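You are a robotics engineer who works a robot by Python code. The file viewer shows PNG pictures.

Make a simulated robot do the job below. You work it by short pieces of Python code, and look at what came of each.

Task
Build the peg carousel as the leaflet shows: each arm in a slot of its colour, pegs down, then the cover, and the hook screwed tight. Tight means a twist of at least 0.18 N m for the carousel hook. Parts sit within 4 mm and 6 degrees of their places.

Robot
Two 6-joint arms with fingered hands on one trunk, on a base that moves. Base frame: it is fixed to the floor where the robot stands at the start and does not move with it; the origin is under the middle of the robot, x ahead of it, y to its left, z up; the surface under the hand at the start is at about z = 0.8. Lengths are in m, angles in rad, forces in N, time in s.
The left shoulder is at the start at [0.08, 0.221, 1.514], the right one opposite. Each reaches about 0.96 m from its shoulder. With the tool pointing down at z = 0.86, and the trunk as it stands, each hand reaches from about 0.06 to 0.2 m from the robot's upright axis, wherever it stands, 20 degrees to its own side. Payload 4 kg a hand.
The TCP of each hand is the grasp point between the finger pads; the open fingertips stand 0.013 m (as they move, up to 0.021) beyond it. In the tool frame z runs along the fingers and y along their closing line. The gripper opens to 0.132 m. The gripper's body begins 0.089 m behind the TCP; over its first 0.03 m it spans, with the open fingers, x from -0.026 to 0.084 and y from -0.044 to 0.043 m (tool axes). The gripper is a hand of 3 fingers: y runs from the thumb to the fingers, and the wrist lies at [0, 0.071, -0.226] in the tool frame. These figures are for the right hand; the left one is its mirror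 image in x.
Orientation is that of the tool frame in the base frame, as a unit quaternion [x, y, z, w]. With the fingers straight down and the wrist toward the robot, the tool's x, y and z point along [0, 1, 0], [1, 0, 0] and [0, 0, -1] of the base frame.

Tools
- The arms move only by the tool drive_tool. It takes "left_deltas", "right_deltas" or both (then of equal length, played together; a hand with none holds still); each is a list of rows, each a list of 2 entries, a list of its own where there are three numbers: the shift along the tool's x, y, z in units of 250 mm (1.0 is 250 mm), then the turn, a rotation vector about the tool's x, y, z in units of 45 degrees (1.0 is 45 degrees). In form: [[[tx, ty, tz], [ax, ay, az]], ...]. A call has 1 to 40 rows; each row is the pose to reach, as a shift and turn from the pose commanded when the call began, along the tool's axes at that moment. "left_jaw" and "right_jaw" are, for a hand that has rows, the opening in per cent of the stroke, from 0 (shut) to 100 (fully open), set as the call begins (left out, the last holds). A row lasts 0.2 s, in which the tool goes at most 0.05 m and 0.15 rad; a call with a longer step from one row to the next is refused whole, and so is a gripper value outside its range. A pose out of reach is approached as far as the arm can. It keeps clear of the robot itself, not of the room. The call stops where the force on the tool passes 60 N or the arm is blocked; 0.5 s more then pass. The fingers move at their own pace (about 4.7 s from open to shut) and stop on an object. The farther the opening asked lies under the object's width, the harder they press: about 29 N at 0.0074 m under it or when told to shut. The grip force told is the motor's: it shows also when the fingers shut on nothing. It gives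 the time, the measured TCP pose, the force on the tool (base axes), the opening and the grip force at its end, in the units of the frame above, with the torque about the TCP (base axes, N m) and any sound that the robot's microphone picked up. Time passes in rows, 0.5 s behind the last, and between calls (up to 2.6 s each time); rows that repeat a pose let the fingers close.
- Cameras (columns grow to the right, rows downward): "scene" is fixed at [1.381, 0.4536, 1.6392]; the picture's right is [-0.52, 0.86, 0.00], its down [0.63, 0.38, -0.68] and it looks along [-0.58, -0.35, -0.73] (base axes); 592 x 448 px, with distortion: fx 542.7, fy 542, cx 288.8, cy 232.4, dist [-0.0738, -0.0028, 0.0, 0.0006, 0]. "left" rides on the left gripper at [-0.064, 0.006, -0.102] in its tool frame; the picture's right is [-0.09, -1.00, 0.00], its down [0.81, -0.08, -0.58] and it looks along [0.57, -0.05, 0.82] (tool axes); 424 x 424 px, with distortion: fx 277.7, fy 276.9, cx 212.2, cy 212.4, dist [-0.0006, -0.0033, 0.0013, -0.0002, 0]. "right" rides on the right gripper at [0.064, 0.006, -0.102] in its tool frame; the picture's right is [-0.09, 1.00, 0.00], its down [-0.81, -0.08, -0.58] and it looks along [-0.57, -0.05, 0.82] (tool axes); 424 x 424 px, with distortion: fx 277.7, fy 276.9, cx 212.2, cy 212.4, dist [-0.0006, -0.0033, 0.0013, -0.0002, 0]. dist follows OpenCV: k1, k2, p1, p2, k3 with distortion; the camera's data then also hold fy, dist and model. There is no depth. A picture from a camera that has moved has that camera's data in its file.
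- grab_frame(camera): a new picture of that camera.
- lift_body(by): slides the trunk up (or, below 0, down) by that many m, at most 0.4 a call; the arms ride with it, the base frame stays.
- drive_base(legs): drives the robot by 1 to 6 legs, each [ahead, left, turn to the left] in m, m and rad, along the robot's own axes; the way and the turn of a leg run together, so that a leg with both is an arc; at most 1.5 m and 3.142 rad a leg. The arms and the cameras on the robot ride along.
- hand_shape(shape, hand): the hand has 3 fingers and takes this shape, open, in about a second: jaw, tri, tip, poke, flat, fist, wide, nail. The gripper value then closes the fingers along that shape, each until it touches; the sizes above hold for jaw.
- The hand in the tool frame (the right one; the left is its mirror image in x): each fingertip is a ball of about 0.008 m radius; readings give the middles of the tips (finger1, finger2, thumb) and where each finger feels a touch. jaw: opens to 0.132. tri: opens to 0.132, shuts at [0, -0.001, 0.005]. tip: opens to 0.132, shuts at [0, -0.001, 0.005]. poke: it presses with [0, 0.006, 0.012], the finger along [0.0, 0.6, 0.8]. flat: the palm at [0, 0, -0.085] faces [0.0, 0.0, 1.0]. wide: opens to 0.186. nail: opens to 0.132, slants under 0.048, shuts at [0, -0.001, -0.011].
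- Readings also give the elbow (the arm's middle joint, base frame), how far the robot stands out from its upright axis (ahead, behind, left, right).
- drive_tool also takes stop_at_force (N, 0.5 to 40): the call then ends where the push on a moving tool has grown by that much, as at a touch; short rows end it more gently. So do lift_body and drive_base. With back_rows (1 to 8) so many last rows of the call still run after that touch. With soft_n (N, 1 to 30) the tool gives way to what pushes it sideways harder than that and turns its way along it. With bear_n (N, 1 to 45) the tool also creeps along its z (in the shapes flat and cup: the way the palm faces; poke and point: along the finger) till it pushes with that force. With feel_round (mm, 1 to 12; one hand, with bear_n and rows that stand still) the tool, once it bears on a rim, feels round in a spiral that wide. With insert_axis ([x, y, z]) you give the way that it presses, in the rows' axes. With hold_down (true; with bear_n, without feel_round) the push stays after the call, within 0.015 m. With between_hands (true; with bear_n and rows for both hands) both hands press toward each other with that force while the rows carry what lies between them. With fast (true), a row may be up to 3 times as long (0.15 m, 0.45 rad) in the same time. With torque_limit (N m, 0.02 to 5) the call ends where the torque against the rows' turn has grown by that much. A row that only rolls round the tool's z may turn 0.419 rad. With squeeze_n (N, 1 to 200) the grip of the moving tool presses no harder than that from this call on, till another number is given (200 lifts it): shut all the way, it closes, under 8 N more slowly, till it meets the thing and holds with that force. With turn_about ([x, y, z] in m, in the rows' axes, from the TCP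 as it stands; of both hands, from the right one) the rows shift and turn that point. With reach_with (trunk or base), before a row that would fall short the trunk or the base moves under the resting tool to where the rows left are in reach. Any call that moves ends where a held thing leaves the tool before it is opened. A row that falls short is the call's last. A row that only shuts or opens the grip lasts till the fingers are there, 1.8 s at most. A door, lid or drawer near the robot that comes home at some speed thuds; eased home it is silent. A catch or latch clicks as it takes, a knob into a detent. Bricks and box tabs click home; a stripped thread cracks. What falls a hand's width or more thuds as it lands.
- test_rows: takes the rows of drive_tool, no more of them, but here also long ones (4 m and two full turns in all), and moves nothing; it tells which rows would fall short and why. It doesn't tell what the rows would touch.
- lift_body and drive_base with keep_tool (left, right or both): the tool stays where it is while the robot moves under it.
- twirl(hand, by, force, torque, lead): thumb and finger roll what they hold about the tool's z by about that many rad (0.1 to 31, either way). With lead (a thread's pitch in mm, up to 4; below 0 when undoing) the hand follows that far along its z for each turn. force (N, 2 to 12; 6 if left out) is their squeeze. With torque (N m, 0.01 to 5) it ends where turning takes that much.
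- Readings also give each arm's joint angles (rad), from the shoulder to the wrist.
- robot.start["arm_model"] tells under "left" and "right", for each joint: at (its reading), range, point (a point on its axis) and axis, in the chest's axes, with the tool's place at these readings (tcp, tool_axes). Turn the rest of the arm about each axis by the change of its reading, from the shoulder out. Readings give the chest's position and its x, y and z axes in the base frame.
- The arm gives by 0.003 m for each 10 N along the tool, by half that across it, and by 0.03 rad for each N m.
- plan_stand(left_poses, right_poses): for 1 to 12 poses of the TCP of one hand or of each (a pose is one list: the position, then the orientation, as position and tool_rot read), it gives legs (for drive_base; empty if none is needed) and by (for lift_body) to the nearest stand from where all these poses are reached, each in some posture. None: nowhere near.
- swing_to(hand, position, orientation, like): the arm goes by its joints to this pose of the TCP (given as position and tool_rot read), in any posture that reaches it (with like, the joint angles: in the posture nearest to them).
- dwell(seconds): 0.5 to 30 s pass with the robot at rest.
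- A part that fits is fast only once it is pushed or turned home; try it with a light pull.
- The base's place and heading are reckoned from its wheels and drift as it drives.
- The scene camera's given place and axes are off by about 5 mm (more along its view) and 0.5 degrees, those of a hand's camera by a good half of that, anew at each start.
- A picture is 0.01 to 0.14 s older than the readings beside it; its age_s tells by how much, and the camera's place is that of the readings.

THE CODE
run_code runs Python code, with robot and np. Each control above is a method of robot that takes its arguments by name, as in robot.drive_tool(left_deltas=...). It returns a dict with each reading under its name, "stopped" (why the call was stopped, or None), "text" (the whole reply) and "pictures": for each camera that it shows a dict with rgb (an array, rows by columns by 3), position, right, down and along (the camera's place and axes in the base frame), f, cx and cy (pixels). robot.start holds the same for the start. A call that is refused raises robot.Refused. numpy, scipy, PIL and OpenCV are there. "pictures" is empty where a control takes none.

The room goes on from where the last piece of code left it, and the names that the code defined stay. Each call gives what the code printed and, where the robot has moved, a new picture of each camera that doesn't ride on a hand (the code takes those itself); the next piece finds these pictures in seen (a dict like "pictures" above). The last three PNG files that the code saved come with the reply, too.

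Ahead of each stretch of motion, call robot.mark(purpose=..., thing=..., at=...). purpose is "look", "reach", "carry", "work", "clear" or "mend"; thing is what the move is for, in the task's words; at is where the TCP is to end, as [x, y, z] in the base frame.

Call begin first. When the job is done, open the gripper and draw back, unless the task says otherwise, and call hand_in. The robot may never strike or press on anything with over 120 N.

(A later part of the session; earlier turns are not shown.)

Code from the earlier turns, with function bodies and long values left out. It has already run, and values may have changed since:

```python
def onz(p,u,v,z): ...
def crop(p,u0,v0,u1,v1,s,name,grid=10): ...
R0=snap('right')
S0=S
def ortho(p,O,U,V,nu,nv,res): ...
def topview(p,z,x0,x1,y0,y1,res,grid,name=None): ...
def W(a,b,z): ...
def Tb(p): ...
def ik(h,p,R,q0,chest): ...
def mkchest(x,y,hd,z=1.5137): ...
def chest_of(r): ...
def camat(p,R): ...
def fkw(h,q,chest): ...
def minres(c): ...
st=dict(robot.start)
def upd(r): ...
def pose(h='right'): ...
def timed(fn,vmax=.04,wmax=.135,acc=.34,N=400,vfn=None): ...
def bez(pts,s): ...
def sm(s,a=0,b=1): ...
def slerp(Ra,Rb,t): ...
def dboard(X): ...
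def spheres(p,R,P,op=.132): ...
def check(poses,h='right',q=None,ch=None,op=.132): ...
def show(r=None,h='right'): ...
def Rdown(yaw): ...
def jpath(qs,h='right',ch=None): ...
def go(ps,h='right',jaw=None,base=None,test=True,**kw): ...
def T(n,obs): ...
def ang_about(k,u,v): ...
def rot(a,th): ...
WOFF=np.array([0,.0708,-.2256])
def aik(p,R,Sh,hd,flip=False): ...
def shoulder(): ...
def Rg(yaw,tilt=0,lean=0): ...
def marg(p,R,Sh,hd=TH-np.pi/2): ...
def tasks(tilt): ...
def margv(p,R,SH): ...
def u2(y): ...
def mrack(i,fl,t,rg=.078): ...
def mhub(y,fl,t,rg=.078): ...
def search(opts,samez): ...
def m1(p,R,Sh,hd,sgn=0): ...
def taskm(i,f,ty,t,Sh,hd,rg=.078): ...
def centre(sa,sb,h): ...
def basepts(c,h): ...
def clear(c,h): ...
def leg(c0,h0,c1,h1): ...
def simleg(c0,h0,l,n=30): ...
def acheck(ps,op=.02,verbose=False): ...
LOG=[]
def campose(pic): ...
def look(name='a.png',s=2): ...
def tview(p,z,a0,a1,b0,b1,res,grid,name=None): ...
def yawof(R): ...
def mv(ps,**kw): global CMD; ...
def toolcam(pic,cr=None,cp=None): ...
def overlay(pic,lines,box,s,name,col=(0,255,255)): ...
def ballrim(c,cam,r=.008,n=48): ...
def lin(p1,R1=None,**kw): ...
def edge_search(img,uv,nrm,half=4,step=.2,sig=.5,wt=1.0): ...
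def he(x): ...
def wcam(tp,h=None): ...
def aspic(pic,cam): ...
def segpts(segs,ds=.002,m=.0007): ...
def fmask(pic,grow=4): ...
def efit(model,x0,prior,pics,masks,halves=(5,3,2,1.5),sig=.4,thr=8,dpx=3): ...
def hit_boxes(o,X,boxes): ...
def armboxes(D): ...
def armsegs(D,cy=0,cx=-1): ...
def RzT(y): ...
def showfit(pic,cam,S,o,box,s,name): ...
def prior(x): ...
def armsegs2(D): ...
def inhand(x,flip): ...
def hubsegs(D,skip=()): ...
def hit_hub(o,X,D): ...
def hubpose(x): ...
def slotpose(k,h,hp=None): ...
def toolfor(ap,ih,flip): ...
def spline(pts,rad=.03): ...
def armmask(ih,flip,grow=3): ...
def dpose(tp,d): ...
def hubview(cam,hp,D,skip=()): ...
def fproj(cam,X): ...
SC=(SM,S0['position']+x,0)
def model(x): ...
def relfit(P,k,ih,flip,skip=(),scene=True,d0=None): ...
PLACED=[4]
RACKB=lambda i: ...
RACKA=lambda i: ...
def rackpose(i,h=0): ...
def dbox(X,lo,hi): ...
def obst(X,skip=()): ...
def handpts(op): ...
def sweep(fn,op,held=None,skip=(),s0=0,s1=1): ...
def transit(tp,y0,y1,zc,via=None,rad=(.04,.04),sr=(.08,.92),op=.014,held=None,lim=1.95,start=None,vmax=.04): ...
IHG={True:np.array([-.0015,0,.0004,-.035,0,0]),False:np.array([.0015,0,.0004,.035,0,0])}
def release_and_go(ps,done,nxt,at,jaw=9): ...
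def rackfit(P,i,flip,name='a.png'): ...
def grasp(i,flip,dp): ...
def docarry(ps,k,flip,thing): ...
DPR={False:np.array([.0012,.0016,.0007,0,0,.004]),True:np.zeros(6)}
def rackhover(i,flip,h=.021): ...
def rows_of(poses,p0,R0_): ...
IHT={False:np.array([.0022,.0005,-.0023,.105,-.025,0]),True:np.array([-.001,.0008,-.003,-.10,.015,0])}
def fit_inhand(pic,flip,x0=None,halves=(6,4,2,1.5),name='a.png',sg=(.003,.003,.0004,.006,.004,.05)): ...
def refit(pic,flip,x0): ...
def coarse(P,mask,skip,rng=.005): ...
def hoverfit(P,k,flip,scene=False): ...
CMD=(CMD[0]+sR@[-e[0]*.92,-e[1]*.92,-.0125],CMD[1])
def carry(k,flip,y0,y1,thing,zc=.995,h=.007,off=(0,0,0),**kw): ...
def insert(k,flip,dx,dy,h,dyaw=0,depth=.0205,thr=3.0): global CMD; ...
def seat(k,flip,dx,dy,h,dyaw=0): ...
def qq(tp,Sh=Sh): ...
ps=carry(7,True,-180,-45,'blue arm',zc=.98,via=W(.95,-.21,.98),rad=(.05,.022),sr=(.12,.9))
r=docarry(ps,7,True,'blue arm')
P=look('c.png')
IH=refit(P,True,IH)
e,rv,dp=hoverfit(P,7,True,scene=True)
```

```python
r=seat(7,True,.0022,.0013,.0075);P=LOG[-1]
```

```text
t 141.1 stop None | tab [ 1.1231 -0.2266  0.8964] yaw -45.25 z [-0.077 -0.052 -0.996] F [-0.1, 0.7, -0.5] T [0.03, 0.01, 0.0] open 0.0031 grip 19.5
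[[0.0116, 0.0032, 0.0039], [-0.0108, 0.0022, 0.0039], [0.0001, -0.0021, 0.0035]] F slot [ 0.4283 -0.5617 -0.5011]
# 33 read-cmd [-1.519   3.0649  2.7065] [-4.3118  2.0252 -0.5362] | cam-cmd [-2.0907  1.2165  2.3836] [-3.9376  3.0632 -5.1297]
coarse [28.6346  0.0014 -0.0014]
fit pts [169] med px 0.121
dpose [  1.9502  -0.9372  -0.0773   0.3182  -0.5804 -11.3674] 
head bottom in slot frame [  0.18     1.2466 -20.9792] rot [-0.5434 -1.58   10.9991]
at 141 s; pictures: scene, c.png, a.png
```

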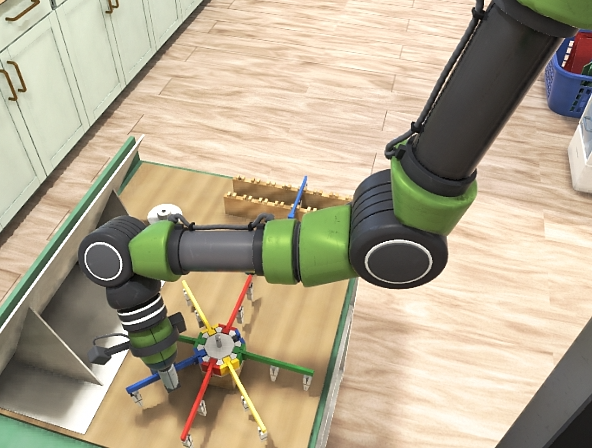

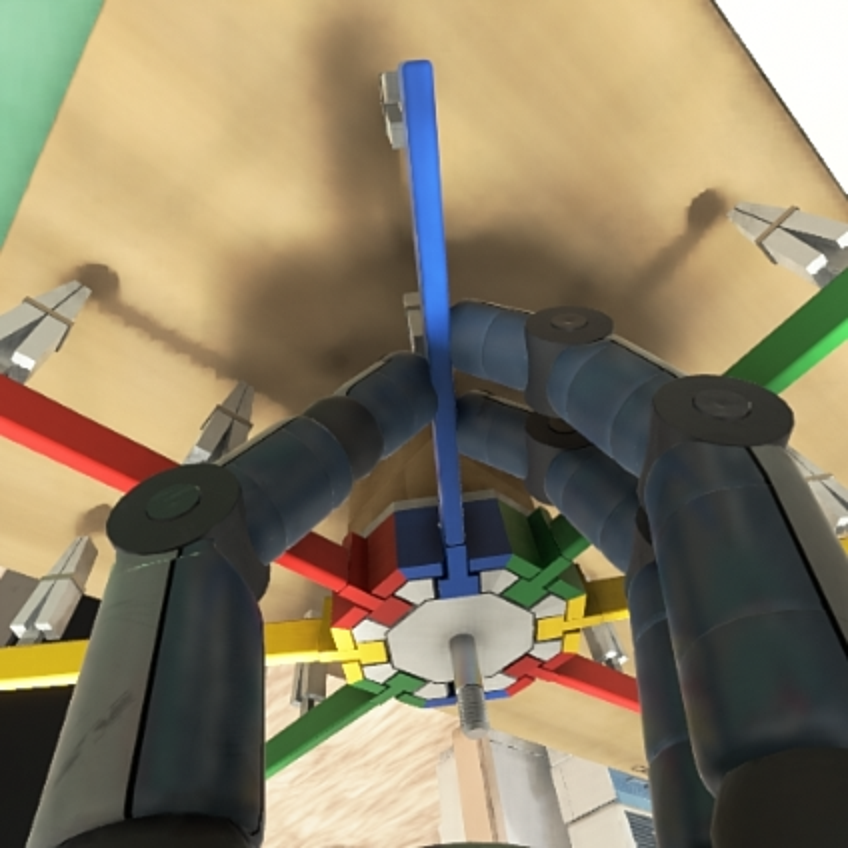

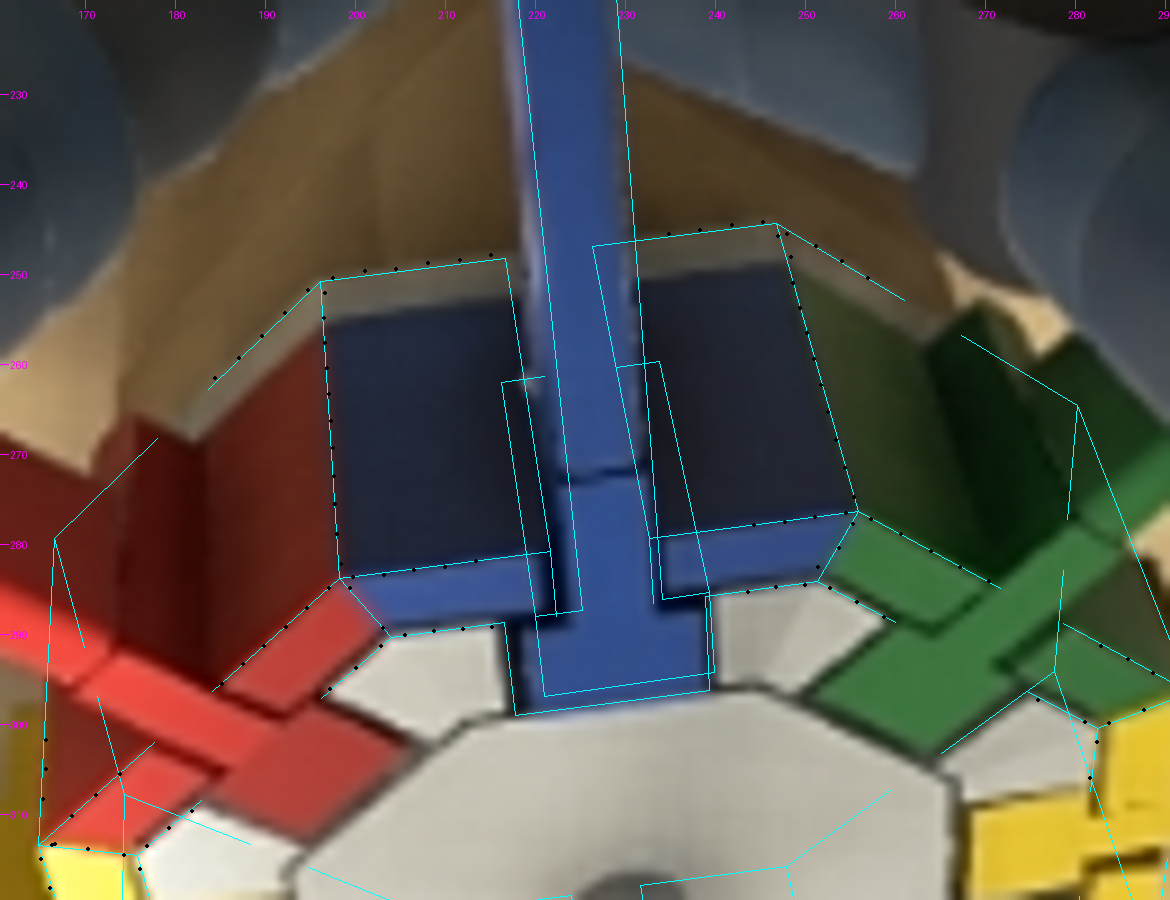

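```python
PLACED.append(7)
DPR[False]=np.array([.0015,.0014,.0004,0,0,.005])
IHG[False]=np.array([.0015,0,.0006,.035,.085,0])
ps=transit(rackhover(4,False),-45,0,.965,rad=(.035,.04))
r=release_and_go(ps,'blue arm','blue arm',rackhover(4,False,0)[0]);print(r['right_joint angles'],r['chest position'])
P=look(None);dp=rackfit(P,4,False)
```

```text
lean max 21.2 end need [0. 0.] {'n': 18, 'board': 0.058, 'margin': 0.05, 'D': 0.685, 'dq': 0.21, 'q': array([ 1.54,  0.44,  0.  ,  0.84, -0.43, -1.8 , -0.84])} {'slot6': (0.0195, 0.0), 'slot7': (0.0018, 0.0), 'rack4': (0.0116, 1.0)}
t 142.5 stop None | tab [ 1.1232 -0.2267  0.8962] yaw -45.25 z [-0.076 -0.05  -0.996] F [-0.3, -0.2, 0.3] T [0.02, -0.02, -0.02] open 0.0118 grip 0.1
t 146.6 stop None | tab [ 0.6693 -0.1386  0.8971] yaw -0.01 z [ 0.088 -0.037 -0.995] F [-0.8, -0.2, 0.4] T [0.01, -0.03, 0.0] open 0.0107 grip 0.0
[1.548, 0.44, 0.0, 0.853, -0.431, -1.803, -0.848] [1.0002, 0.6522, 1.5797]
# 34 read-cmd [-1.6138  0.1904  2.8299] [-1.1772  2.9817  0.1381] | cam-cmd [-2.1124 -1.5557  3.2072] [-3.2758  3.9336 -1.6582]
fit pts [103] med px 0.124
dpose [  2.4262  -1.2535   0.2662  -0.1703 -28.8684   3.1861] sd [0.1809 0.0923 0.4026 4.007  6.8111 0.8122]
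at 147 s; pictures: scene, a.png
```

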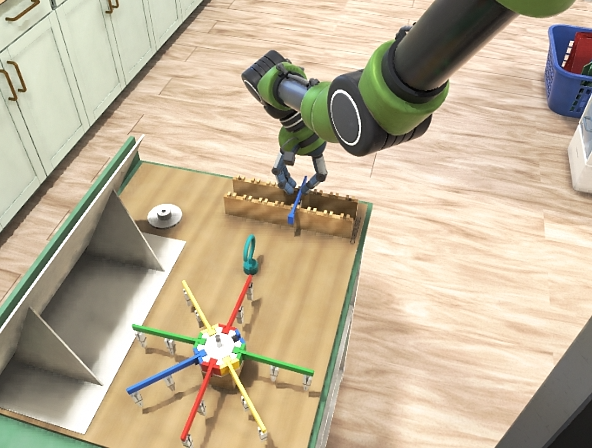

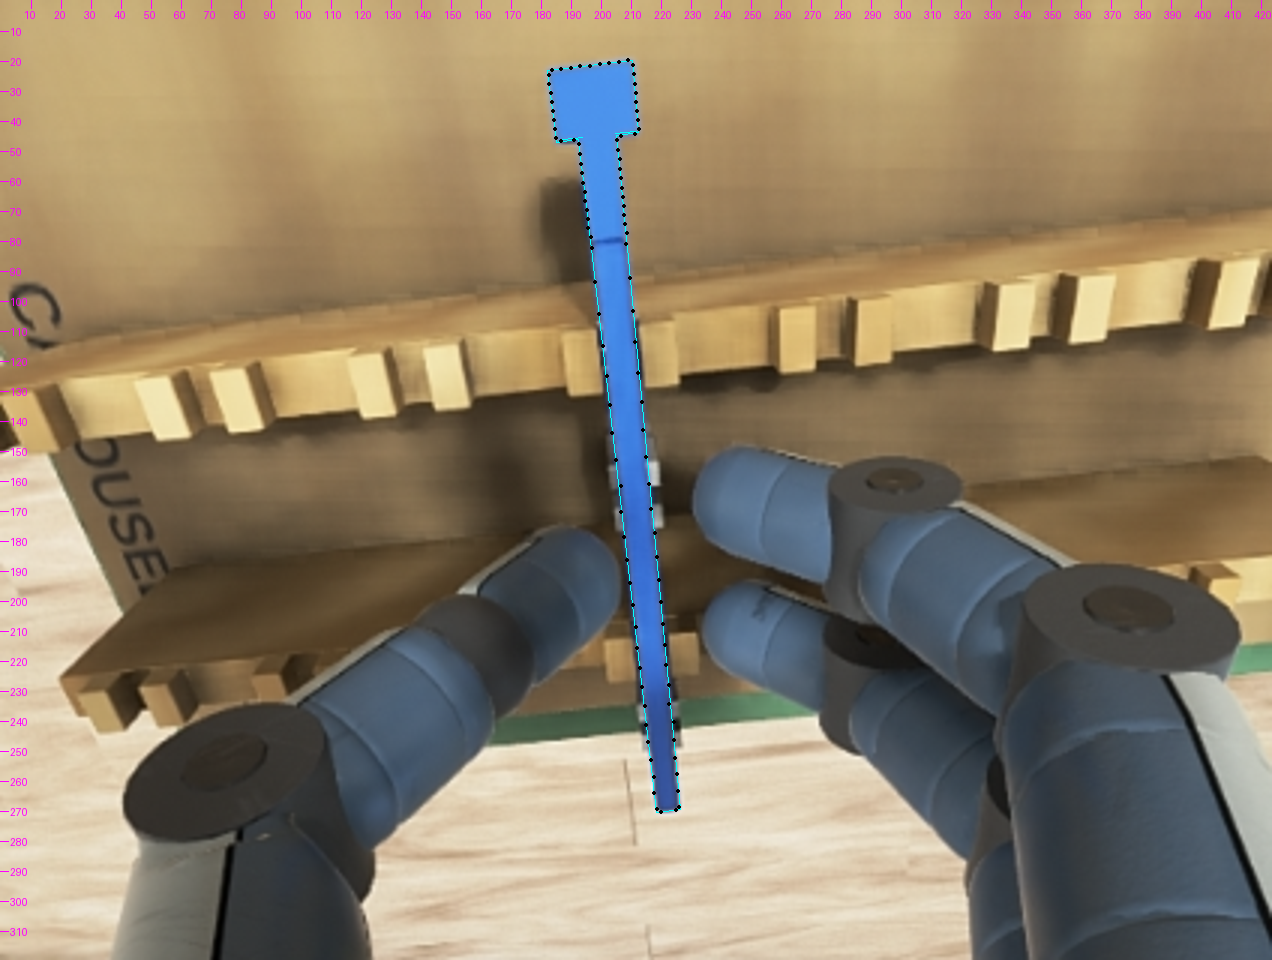

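```python
dp[1]=-.0008
grasp(4,False,dp)
P=look(None);IH=fit_inhand(P,False,IHT[False]+[0,0,.0008,0,.08,0])
print(qq(toolfor(slotpose(3,0),IH,False)),qq(toolfor(slotpose(3,.0202),IH,False)),qq(toolfor(slotpose(3,.0265),IH,False)))
```

```text
t 148.2 stop None | tab [ 0.6694 -0.1343  0.8767] yaw -0.01 z [ 0.083 -0.038 -0.996] F [-0.6, -0.7, 0.2] T [-0.03, 0.02, 0.02] open 0.0107 grip 0.1
touch None
t 149.2 stop None | tab [ 0.6695 -0.1345  0.8765] yaw -0.01 z [ 0.083 -0.038 -0.996] F [0.6, -1.2, 0.1] T [-0.02, 0.0, -0.01] open 0.001 grip 20.0
[[0.0125, 0.0096, 0.0047], [-0.0119, 0.009, 0.0047], [-0.0003, -0.0064, 0.002]] [[0.0119, 0.0037, 0.0048], [-0.0122, 0.0036, 0.0051], [-0.0003, -0.0009, 0.0042]]
# 35 read-cmd [-0.5392  2.1108  3.0961] [-2.6008 -1.2517 -1.8112] | cam-cmd [-2.2369  0.5612  2.131 ] [-2.4357  1.1192 -4.2423]
fit pts [157] med px 0.25
in hand [ 2.8157  1.4942 -1.9068 70.8398 56.5066 -2.2562] sd [0.0345 0.0353 0.1775 3.7407 2.8086 0.6254]
(array([ 0.99, -0.22,  0.  ,  1.67,  0.37, -1.97,  0.55]), np.float64(0.538), np.float64(0.185)) (array([ 0.99, -0.23,  0.  ,  1.74,  0.38, -2.02,  0.57]), np.float64(0.521), np.float64(0.19)) (array([ 0.99, -0.24,  0.  ,  1.76,  0.38, -2.04,  0.58]), np.float64(0.516), np.float64(0.192))
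at 149 s; pictures: scene, a.png
```

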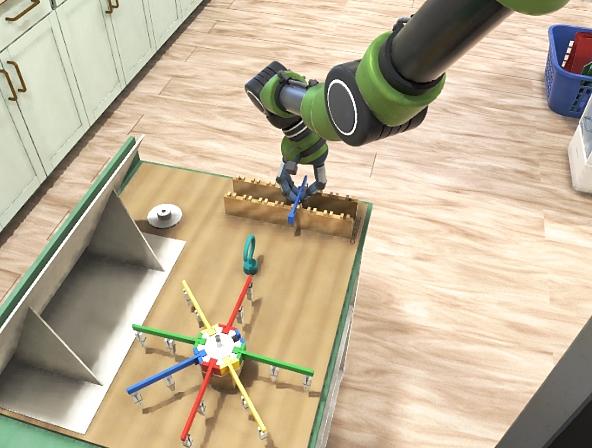

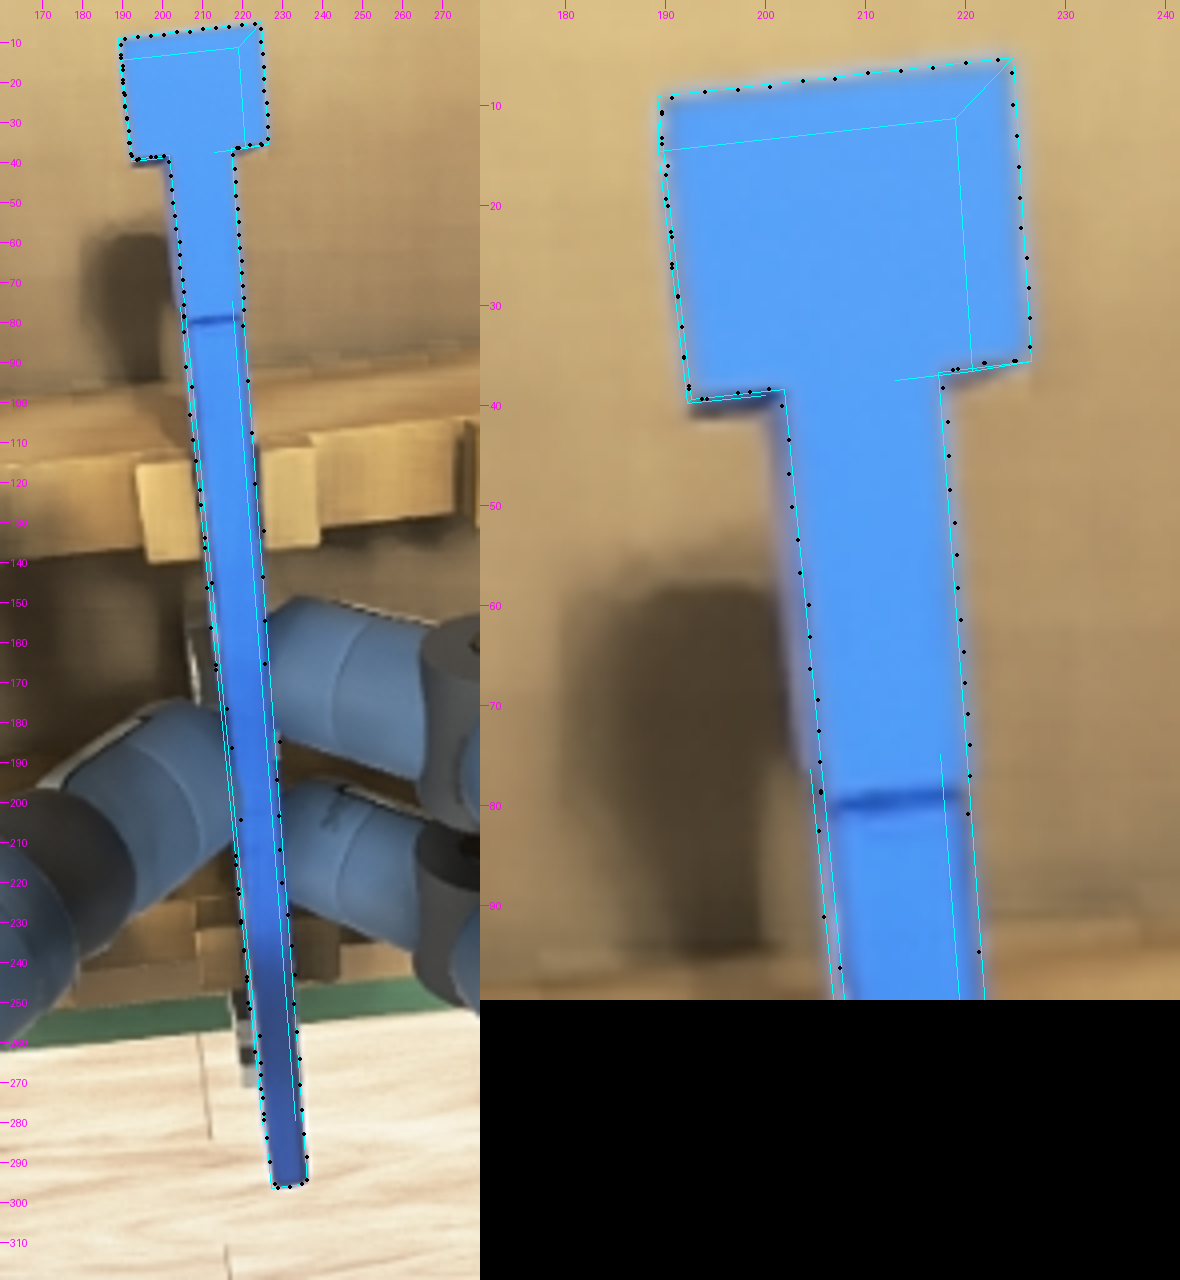

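```python
IH[3]=.08
def leaned(k,h,phi):
    o,R=slotpose(k,h);b=o+R@[0,0,-.0202];Q=R@rot(np.array([1.,0,0]),-phi);return b+Q@[0,0,.0202],Q
for h in (0,.01,.0202,.0265):
    print(h,[(phi,qq(toolfor(leaned(3,h,phi),IH,False))[0][5]) for phi in (0,.02,.04,.06,.08)])
tp=toolfor(leaned(3,.0267,.075),IH,False);tp=(tp[0]+W(-.002,0,0),tp[1])
ps=transit(tp,0,-45,.98,held=(IH,False),op=.003,via=W(.85,-.105,.98),sr=(.15,.86),rad=(.05,.04),lim=1.975)
r=docarry(ps,3,False,'blue arm')
P=look('c.png');IH=refit(P,False,IH);IH2=fit_inhand(P,False,IH,(2,1.5),'b.png');e,rv,dp=hoverfit(P,3,False)
```

```text
0 [(0, np.float64(-1.96)), (0.02, np.float64(-1.94)), (0.04, np.float64(-1.92)), (0.06, np.float64(-1.9)), (0.08, np.float64(-1.88))]
0.01 [(0, np.float64(-1.98)), (0.02, np.float64(-1.97)), (0.04, np.float64(-1.95)), (0.06, np.float64(-1.93)), (0.08, np.float64(-1.91))]
0.0202 [(0, np.float64(-2.01)), (0.02, np.float64(-1.99)), (0.04, np.float64(-1.97)), (0.06, np.float64(-1.96)), (0.08, np.float64(-1.94))]
0.0265 [(0, np.float64(-2.03)), (0.02, np.float64(-2.01)), (0.04, np.float64(-1.99)), (0.06, np.float64(-1.97)), (0.08, np.float64(-1.95))]
lean max 19.5 end need [0. 0.] {'n': 15, 'board': 0.169, 'margin': 0.03, 'D': 0.69, 'dq': 0.28, 'q': array([ 0.95, -0.29,  0.  ,  1.82,  0.34, -1.96,  0.59])} {'table': (0.001, 0.0), 'hub': (0.0065, 1.0), 'bolt': (0.0209, 0.95), 'slot4': (0.0152, 1.0), 'slot2': (0.0176, 1.0)}
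t 153.4 stop None | tab [ 0.9967 -0.0952  0.9228] yaw -44.57 z [-0.074 -0.149 -0.986] F [-0.2, -0.3, -0.3] T [0.0, -0.03, 0.01] open 0.0006 grip 19.7
[0.97, -0.3, 0.0, 1.827, 0.33, -1.965, 0.567] [1.0027, 0.6535, 1.5795] [[0.0116, 0.0036, 0.0043], [-0.0113, 0.0028, 0.0045], [0.0003, -0.0008, 0.0039]]
# 36 read-cmd [-0.2489  3.03    1.7263] [-5.0807 -3.2722 -3.221 ] | cam-cmd [-1.295   2.9013  2.3938] [-5.0251 -0.468  -6.1308]
fit pts [103] med px 0.317
refit [-0.2506 -1.989 ]
fit pts [131] med px 0.2
in hand [ 2.8086  1.2475 -1.3269 97.1441 54.6616 -4.4609] sd [0.0416 0.0337 0.1883 3.8778 2.9861 0.6466]
coarse [32.7092  0.0014  0.0018]
fit pts [76] med px 0.152
dpose [  0.5952   0.7566  -0.5286   0.359   -0.0196 -12.976 ] 
head bottom in slot frame [-1.5345  0.5268  5.8113] rot [-75.3183   1.3873  10.9048]
at 153 s; pictures: scene, c.png, b.png, a.png
```

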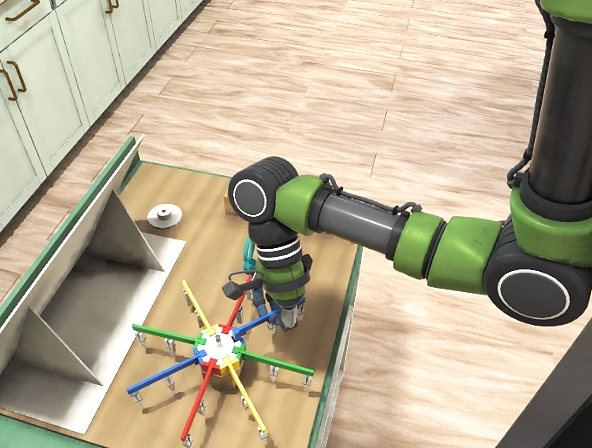

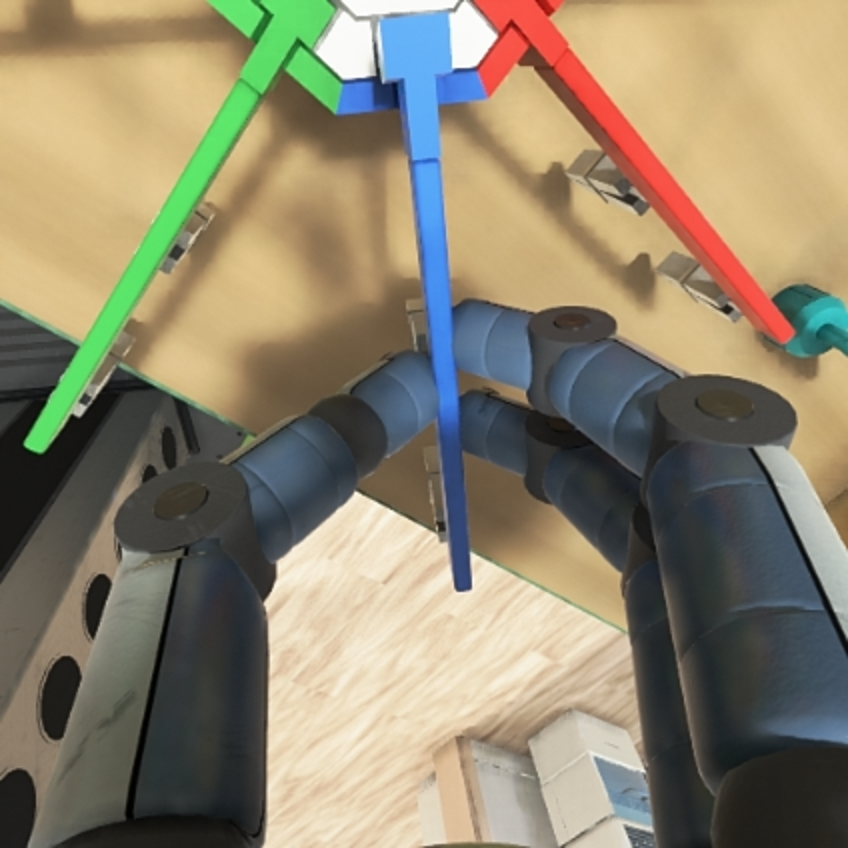

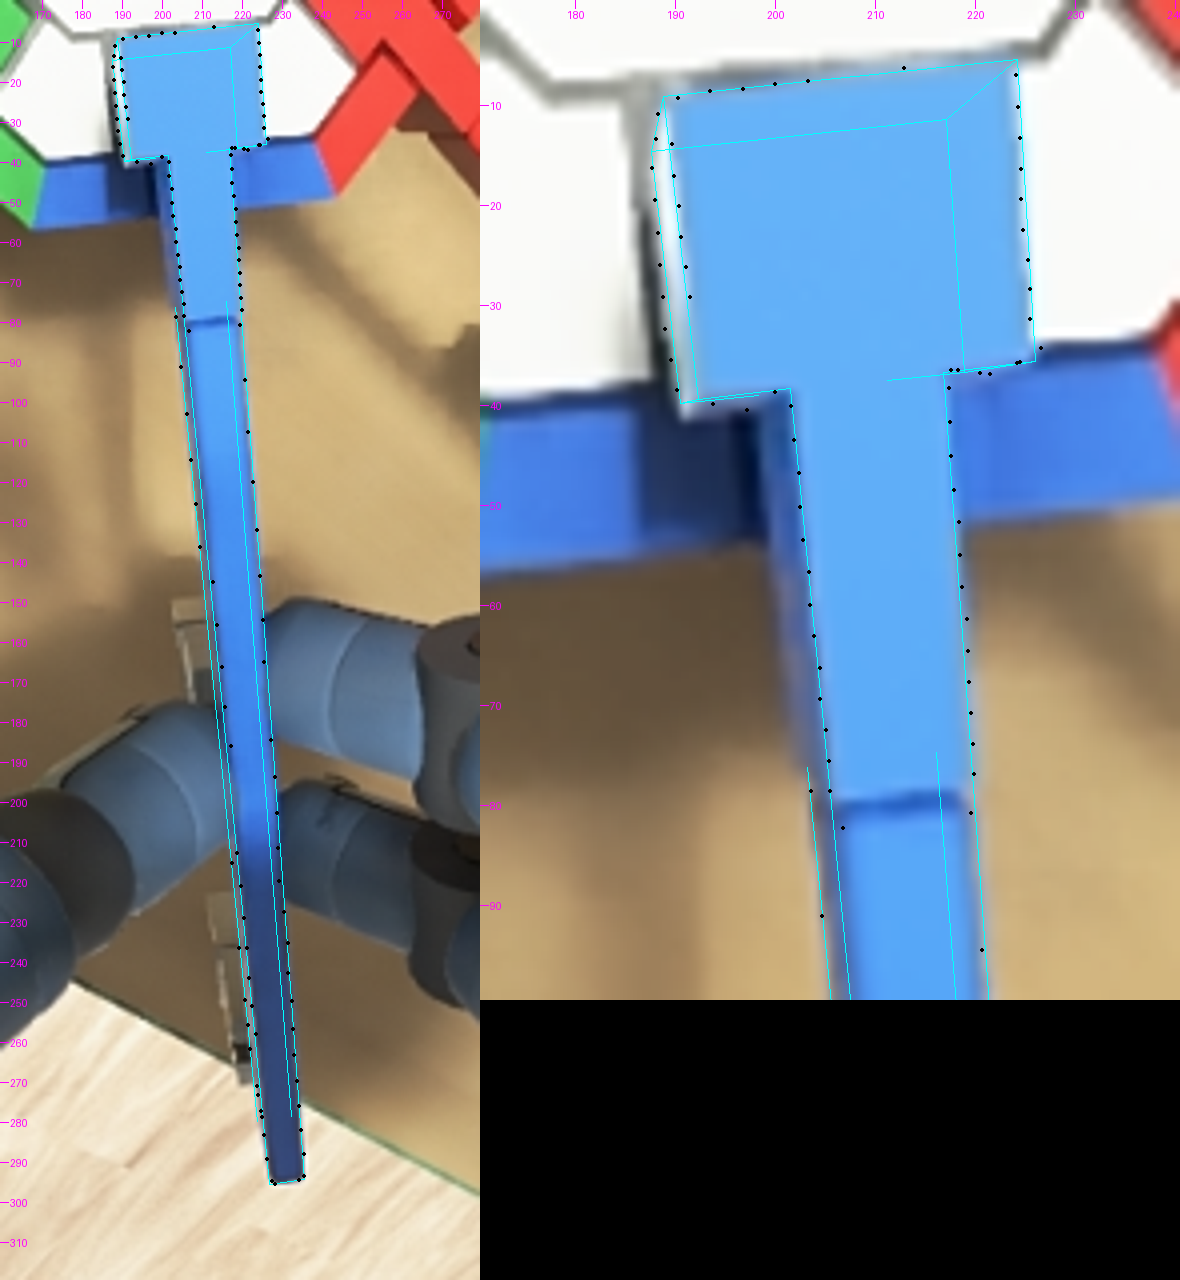

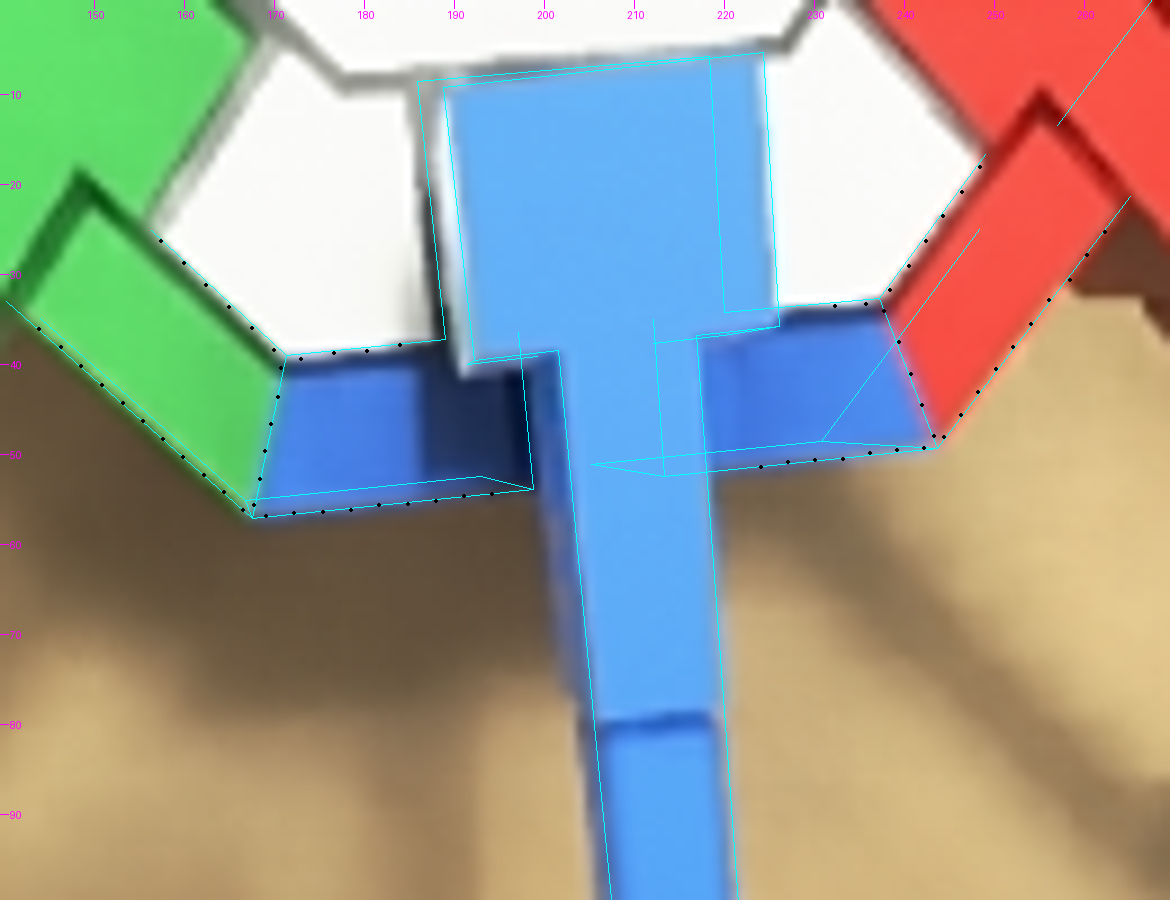

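```python
IH=IH2;e,rv,dp=hoverfit(P,3,False)
sR=slotpose(3,0)[1];p0,Ra=CMD;o,R=inhand(IH,False);hb=p0+Ra@(o+R@[0,0,-.0202]);h=e[2];depth=.0205;zr=pose()[0][2]
zs=[h*.25,h*.5,h*.72,h-.0003,h+.0008,h+.002,h+.004,h+.007,h+.011,h+.015,h+depth-.003,h+depth-.0012,h+depth]
def at(z):
    Q=rot(sR[:,0],np.interp(z,[0,h,h+.015],[0,.022,-rv[0]]));return hb+Q@(p0-hb)+sR@[.0012,-e[1]*.85,-z],Q@Ra
ps=[at(z) for z in zs];print(acheck(ps))
r=mv(ps,stop_at_force=3);print(sR.T@r['right_force'])
if r['stopped']: CMD=at(zr-pose()[0][2])
P=look('c.png');e,rv,dp=hoverfit(P,3,False)
```

```text
coarse [32.7092  0.0014  0.0018]
fit pts [76] med px 0.152
dpose [  0.5952   0.7566  -0.5286   0.359   -0.0196 -12.976 ] 
head bottom in slot frame [-1.4765  0.8099  5.3334] rot [-58.1647  -0.3062  11.3005]
{'n': 13, 'board': 0.189, 'margin': 0.03, 'D': 0.533, 'dq': 0.02, 'q': array([ 0.98, -0.24,  0.  ,  1.69,  0.35, -1.95,  0.55])}
t 156.4 stop None | tab [ 0.995  -0.0975  0.8975] yaw -44.95 z [-0.029 -0.104 -0.994] F [0.0, 0.6, -0.3] T [0.02, 0.01, -0.03] open 0.0007 grip 19.6
[-0.2922  0.5235 -0.301 ]
# 37 read-cmd [-1.6044  2.7733  2.1621] [ 0.9304 -3.7499  0.2124] | cam-cmd [-3.0154  0.1773  1.2265] [-2.5663  1.2914 -1.2515]
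coarse [34.0057  0.0002 -0.0002]
fit pts [110] med px 0.222
dpose [ 0.2677  0.1803 -0.5101 -0.4446 -0.6002  3.5494] 
head bottom in slot frame [ -0.0937  -1.644  -20.3589] rot [ 0.1159 -1.6596 -5.2377]
at 156 s; pictures: scene, c.png, a.png
```

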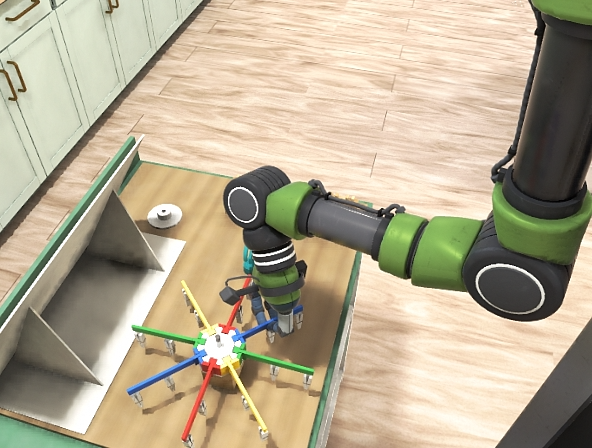

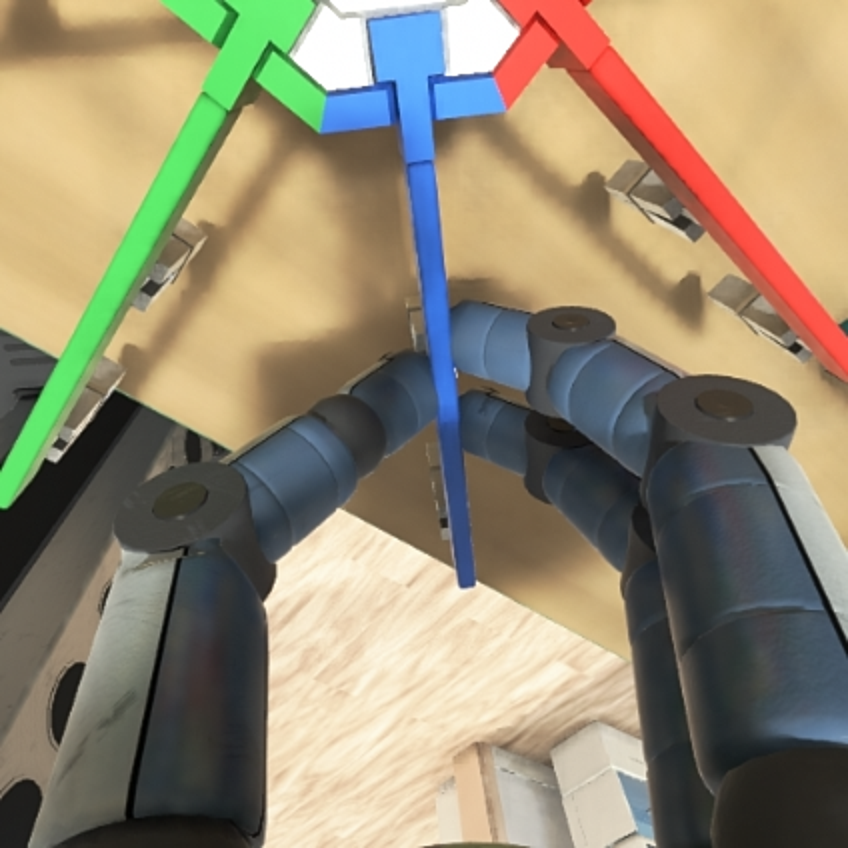

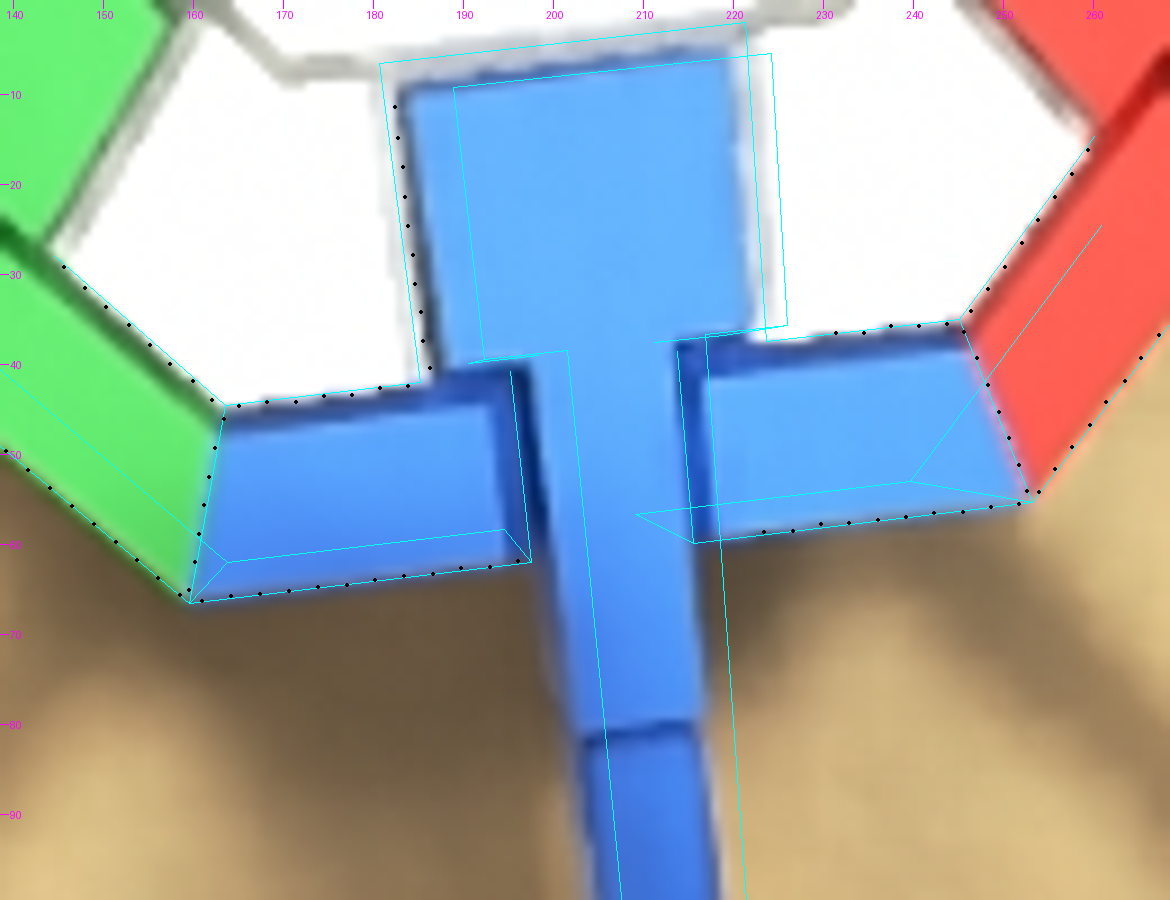

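```python
PLACED.append(3)
crop(LOG[30],0,190,90,300,9,'a.png');crop(LOG[22],0,185,180,320,6,'b.png');crop(LOG[25],205,300,275,385,12,'c.png')
def circfit(Pn):
    Pn=np.array(Pn)[:,:2];s=np.linalg.lstsq(np.c_[2*Pn,np.ones(len(Pn))],(Pn**2).sum(1),rcond=None)[0];return s[:2],np.sqrt(s[2]+s[:2]@s[:2])
print('hole',circfit([Tb(onz(R0,*uv,.8327)) for uv in [(401.6,24),(406,28.8),(414.4,19.5),(410.5,14.9),(404,18.3),(412.3,25.3)]]))
print('boss',circfit([Tb(onz(R0,*uv,.8327)) for uv in [(386.4,29),(391,41),(402,44),(415,39),(423,29),(393,9),(404,1)]]))
for z in (.814,.817,.82): print('disc',z,circfit([Tb(onz(R0,*uv,z)) for uv in [(352,36),(362.5,1),(360,61),(382,71.3),(405,66.5),(423,51.5)]]))
```

```text
hole (array([ 0.7341, -0.4099]), np.float64(0.0044809644017518345))
boss (array([ 0.7335, -0.4095]), np.float64(0.014887258184990034))
disc 0.814 (array([ 0.7365, -0.4118]), np.float64(0.035834817040237874))
disc 0.817 (array([ 0.735 , -0.4111]), np.float64(0.03543943472643596))
disc 0.82 (array([ 0.7335, -0.4105]), np.float64(0.03504405241264274))
at 156 s; pictures: a.png, b.png, c.png
```

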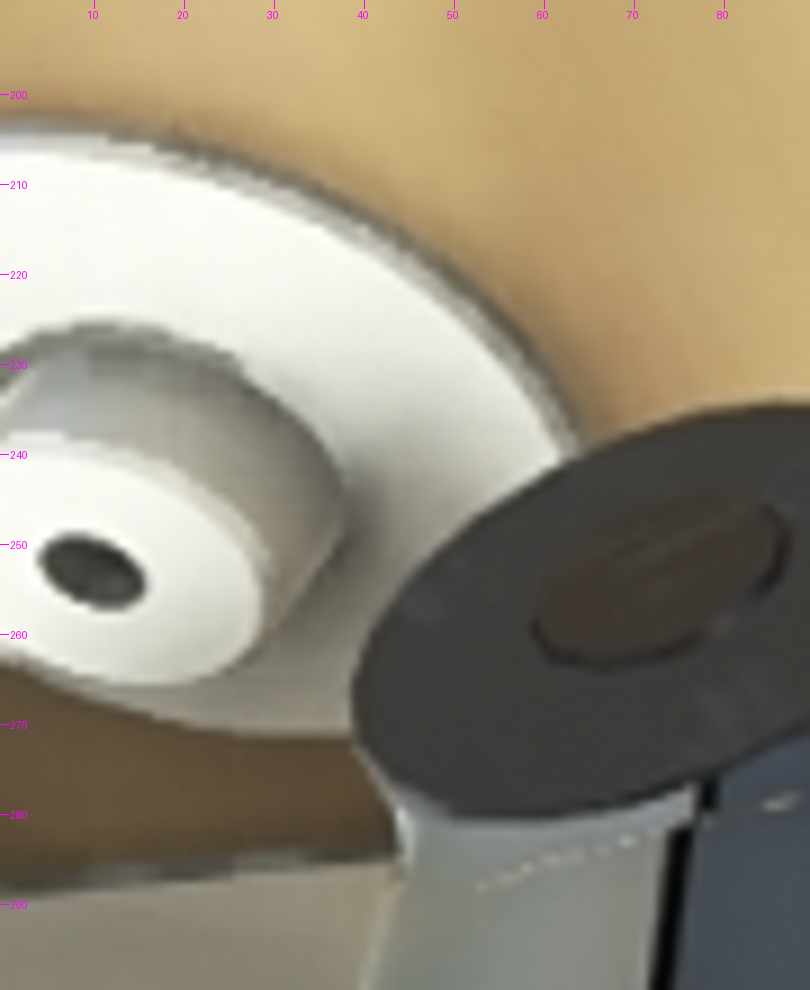

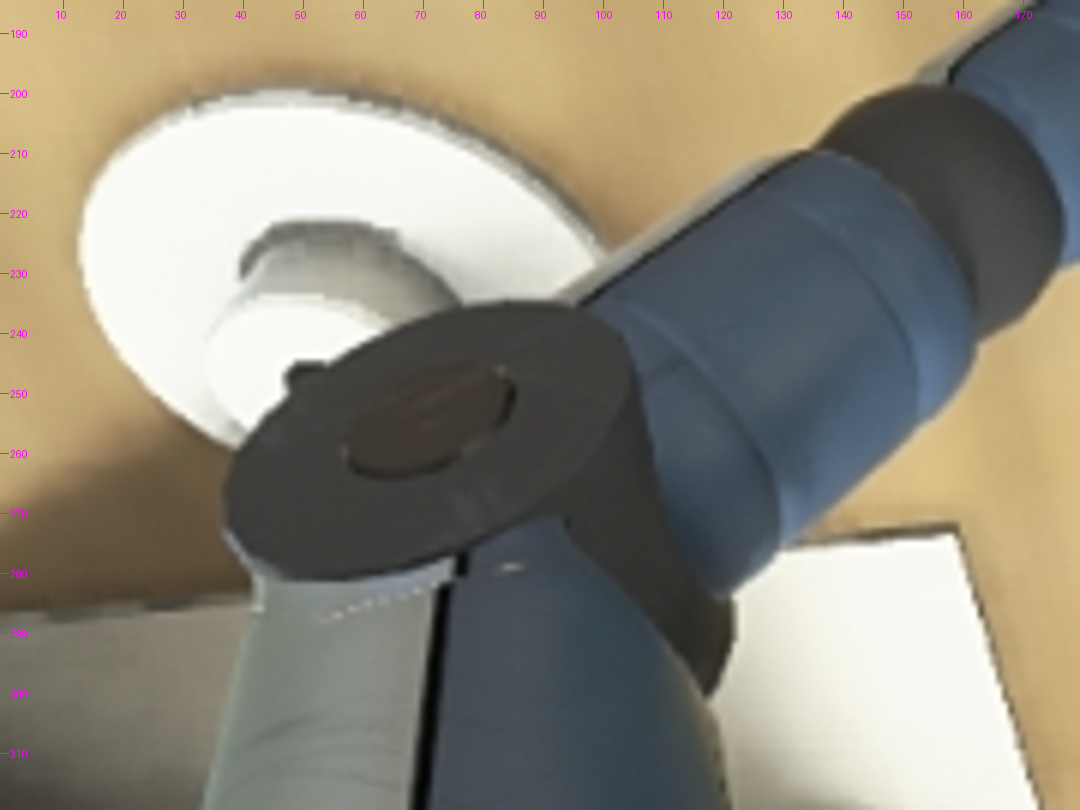

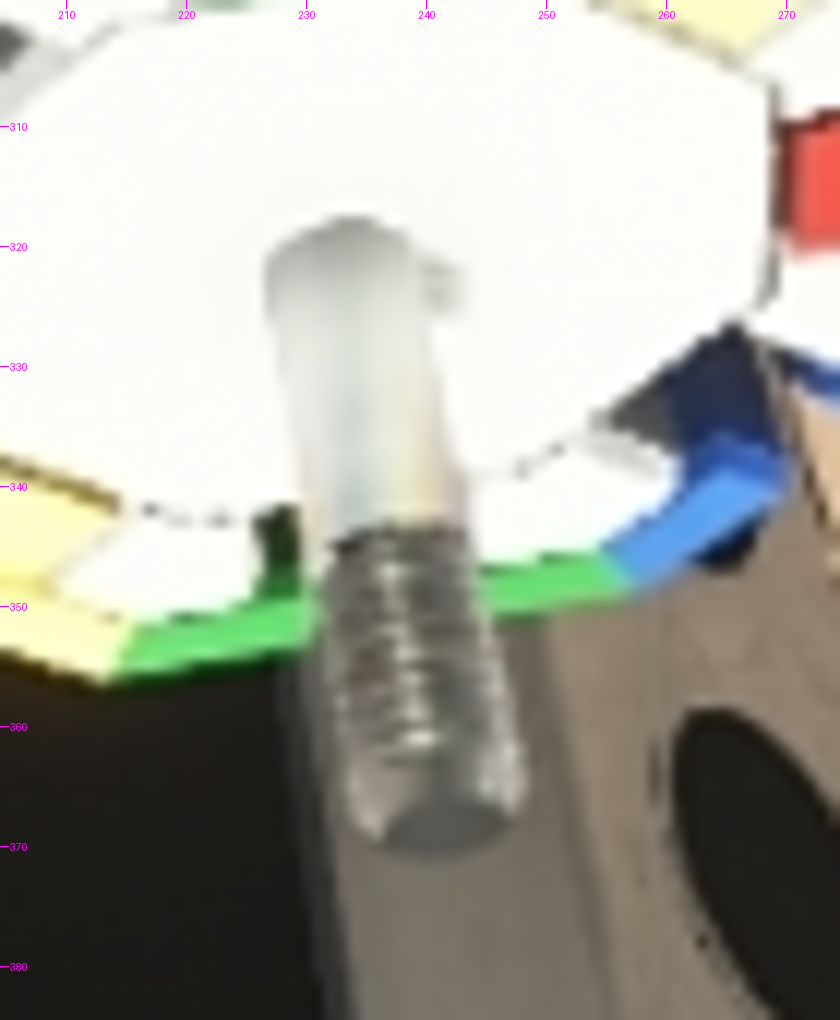

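```python
c30=aspic(LOG[30],wcam(dpose(LOG[30]['cmd'],np.array([-.94,-.44,-.35,.15,-.43,4.5])*1e-3)))
c22=aspic(LOG[22],wcam(dpose(LOG[22]['cmd'],np.array([-1.08,-.72,.49,-.2,-.6,4.56])*1e-3)))
SCp=aspic(S0,SC)
X=T('hole',[(c30,9.8,253),(SCp,163.2,210.5)]);X2=T('plate corner',[(c22,158.8,273),(SCp,185.4,241)])
for z in (.826,.829,.832): print(z,Tb(onz(c30,9.8,253,z)))
print(Tb(onz(c22,0,287.5,.815)),Tb(onz(c30,0,289,.815)),Tb(onz(SCp,143,134.5,1.078)))
Sh,hd=shoulder()
def parts(tp,S_,op):
    p,R=tp;w=p+R@WOFF-S_;q,D=aik(p-w/np.linalg.norm(w)*.002,R,S_,hd)
    if q is None: return 'far',D
    ch=chest_of(st);ch=(ch[0]+S_-shoulder()[0],ch[1]);_,_,Pk=fkw('right',q,ch);Pn,Rr=handpts(op)
    return q.round(2),round(D,3),'hand',round(min(dboard(p+R@x)-r for x,r in zip(Pn,Rr)),3),'arm',np.round([dboard(x)-r for x,r in spheres(p,R,Pk,op)[4:]],3)[[0,2,3,-2,-1]],'elbow z',Pk[3][2].round(3)
for dz in (.14,.17):
  for y in (-130,-145,-160):
    for z in (.828,.85): print(dz,y,z,*parts((W(.749,-.409,z),Rg(y,0,2)),Sh-[0,0,dz],.042))
  print(' hub',*parts((W(1.062,-.166,.95),Rg(-145,0,2)),Sh-[0,0,dz],.03))
```

```text
hole [ 0.7451 -0.4153  0.8278] [array([-0.1,  0. ]), array([0., 0.])]
plate corner [ 0.8019 -0.3429  0.8123] [array([ 0., -0.]), array([-0., -0.])]
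0.826 [ 0.7466 -0.417   0.826 ]
0.829 [ 0.7441 -0.4139  0.829 ]
0.832 [ 0.7417 -0.4109  0.832 ]
[ 0.797  -0.4968  0.815 ] [ 0.7988 -0.4611  0.815 ] [ 0.8051 -0.3809  1.078 ]
0.14 -130 0.828 [ 1.28  0.86  0.    0.32  0.72 -1.18  1.42] 0.72 hand 0.032 arm [0.012 0.023 0.034 0.04  0.033] elbow z 1.223
0.14 -130 0.85 [ 1.28  0.76  0.    0.59  0.68 -1.31  1.53] 0.709 hand 0.025 arm [0.005 0.021 0.033 0.044 0.034] elbow z 1.193
0.14 -145 0.828 [ 1.27  0.71  0.    0.61  0.68 -1.13  1.73] 0.707 hand 0.032 arm [0.012 0.021 0.025 0.043 0.028] elbow z 1.179
0.14 -145 0.85 [ 1.27  0.67  0.    0.75  0.65 -1.2   1.8 ] 0.695 hand 0.023 arm [0.005 0.017 0.023 0.047 0.029] elbow z 1.169
0.14 -160 0.828 [ 1.26  0.63  0.    0.75  0.6  -1.01  2.02] 0.695 hand 0.031 arm [0.012 0.018 0.014 0.047 0.023] elbow z 1.159
0.14 -160 0.85 [ 1.26  0.6   0.    0.87  0.57 -1.09  2.08] 0.683 hand 0.02 arm [0.006 0.014 0.011 0.05  0.023] elbow z 1.152
 hub [ 0.72 -0.27  0.    2.28  0.37 -1.45  2.59] 0.369 hand 0.151 arm [0.157 0.185 0.214 0.296 0.253] elbow z 1.068
0.17 -130 0.828 [ 1.28  0.74  0.    0.64  0.68 -1.34  1.56] 0.704 hand 0.032 arm [0.012 0.023 0.034 0.04  0.033] elbow z 1.159
0.17 -130 0.85 [ 1.28  0.71  0.    0.76  0.67 -1.41  1.62] 0.694 hand 0.025 arm [0.005 0.021 0.033 0.043 0.033] elbow z 1.15
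0.17 -145 0.828 [ 1.27  0.66  0.    0.79  0.64 -1.23  1.82] 0.691 hand 0.032 arm [0.012 0.021 0.025 0.045 0.029] elbow z 1.136
0.17 -145 0.85 [ 1.27  0.64  0.    0.89  0.63 -1.29  1.87] 0.68 hand 0.023 arm [0.005 0.017 0.023 0.047 0.028] elbow z 1.131
0.17 -160 0.828 [ 1.26  0.6   0.    0.9   0.56 -1.11  2.1 ] 0.679 hand 0.031 arm [0.012 0.018 0.014 0.048 0.024] elbow z 1.121
0.17 -160 0.85 [ 1.26  0.58  0.    0.99  0.55 -1.17  2.14] 0.668 hand 0.02 arm [0.006 0.014 0.011 0.049 0.023] elbow z 1.117
 hub [ 0.72 -0.24  0.    2.35  0.36 -1.54  2.62] 0.349 hand 0.151 arm [0.157 0.185 0.214 0.291 0.251] elbow z 1.036
at 156 s; pictures: none, as the robot has not moved
```

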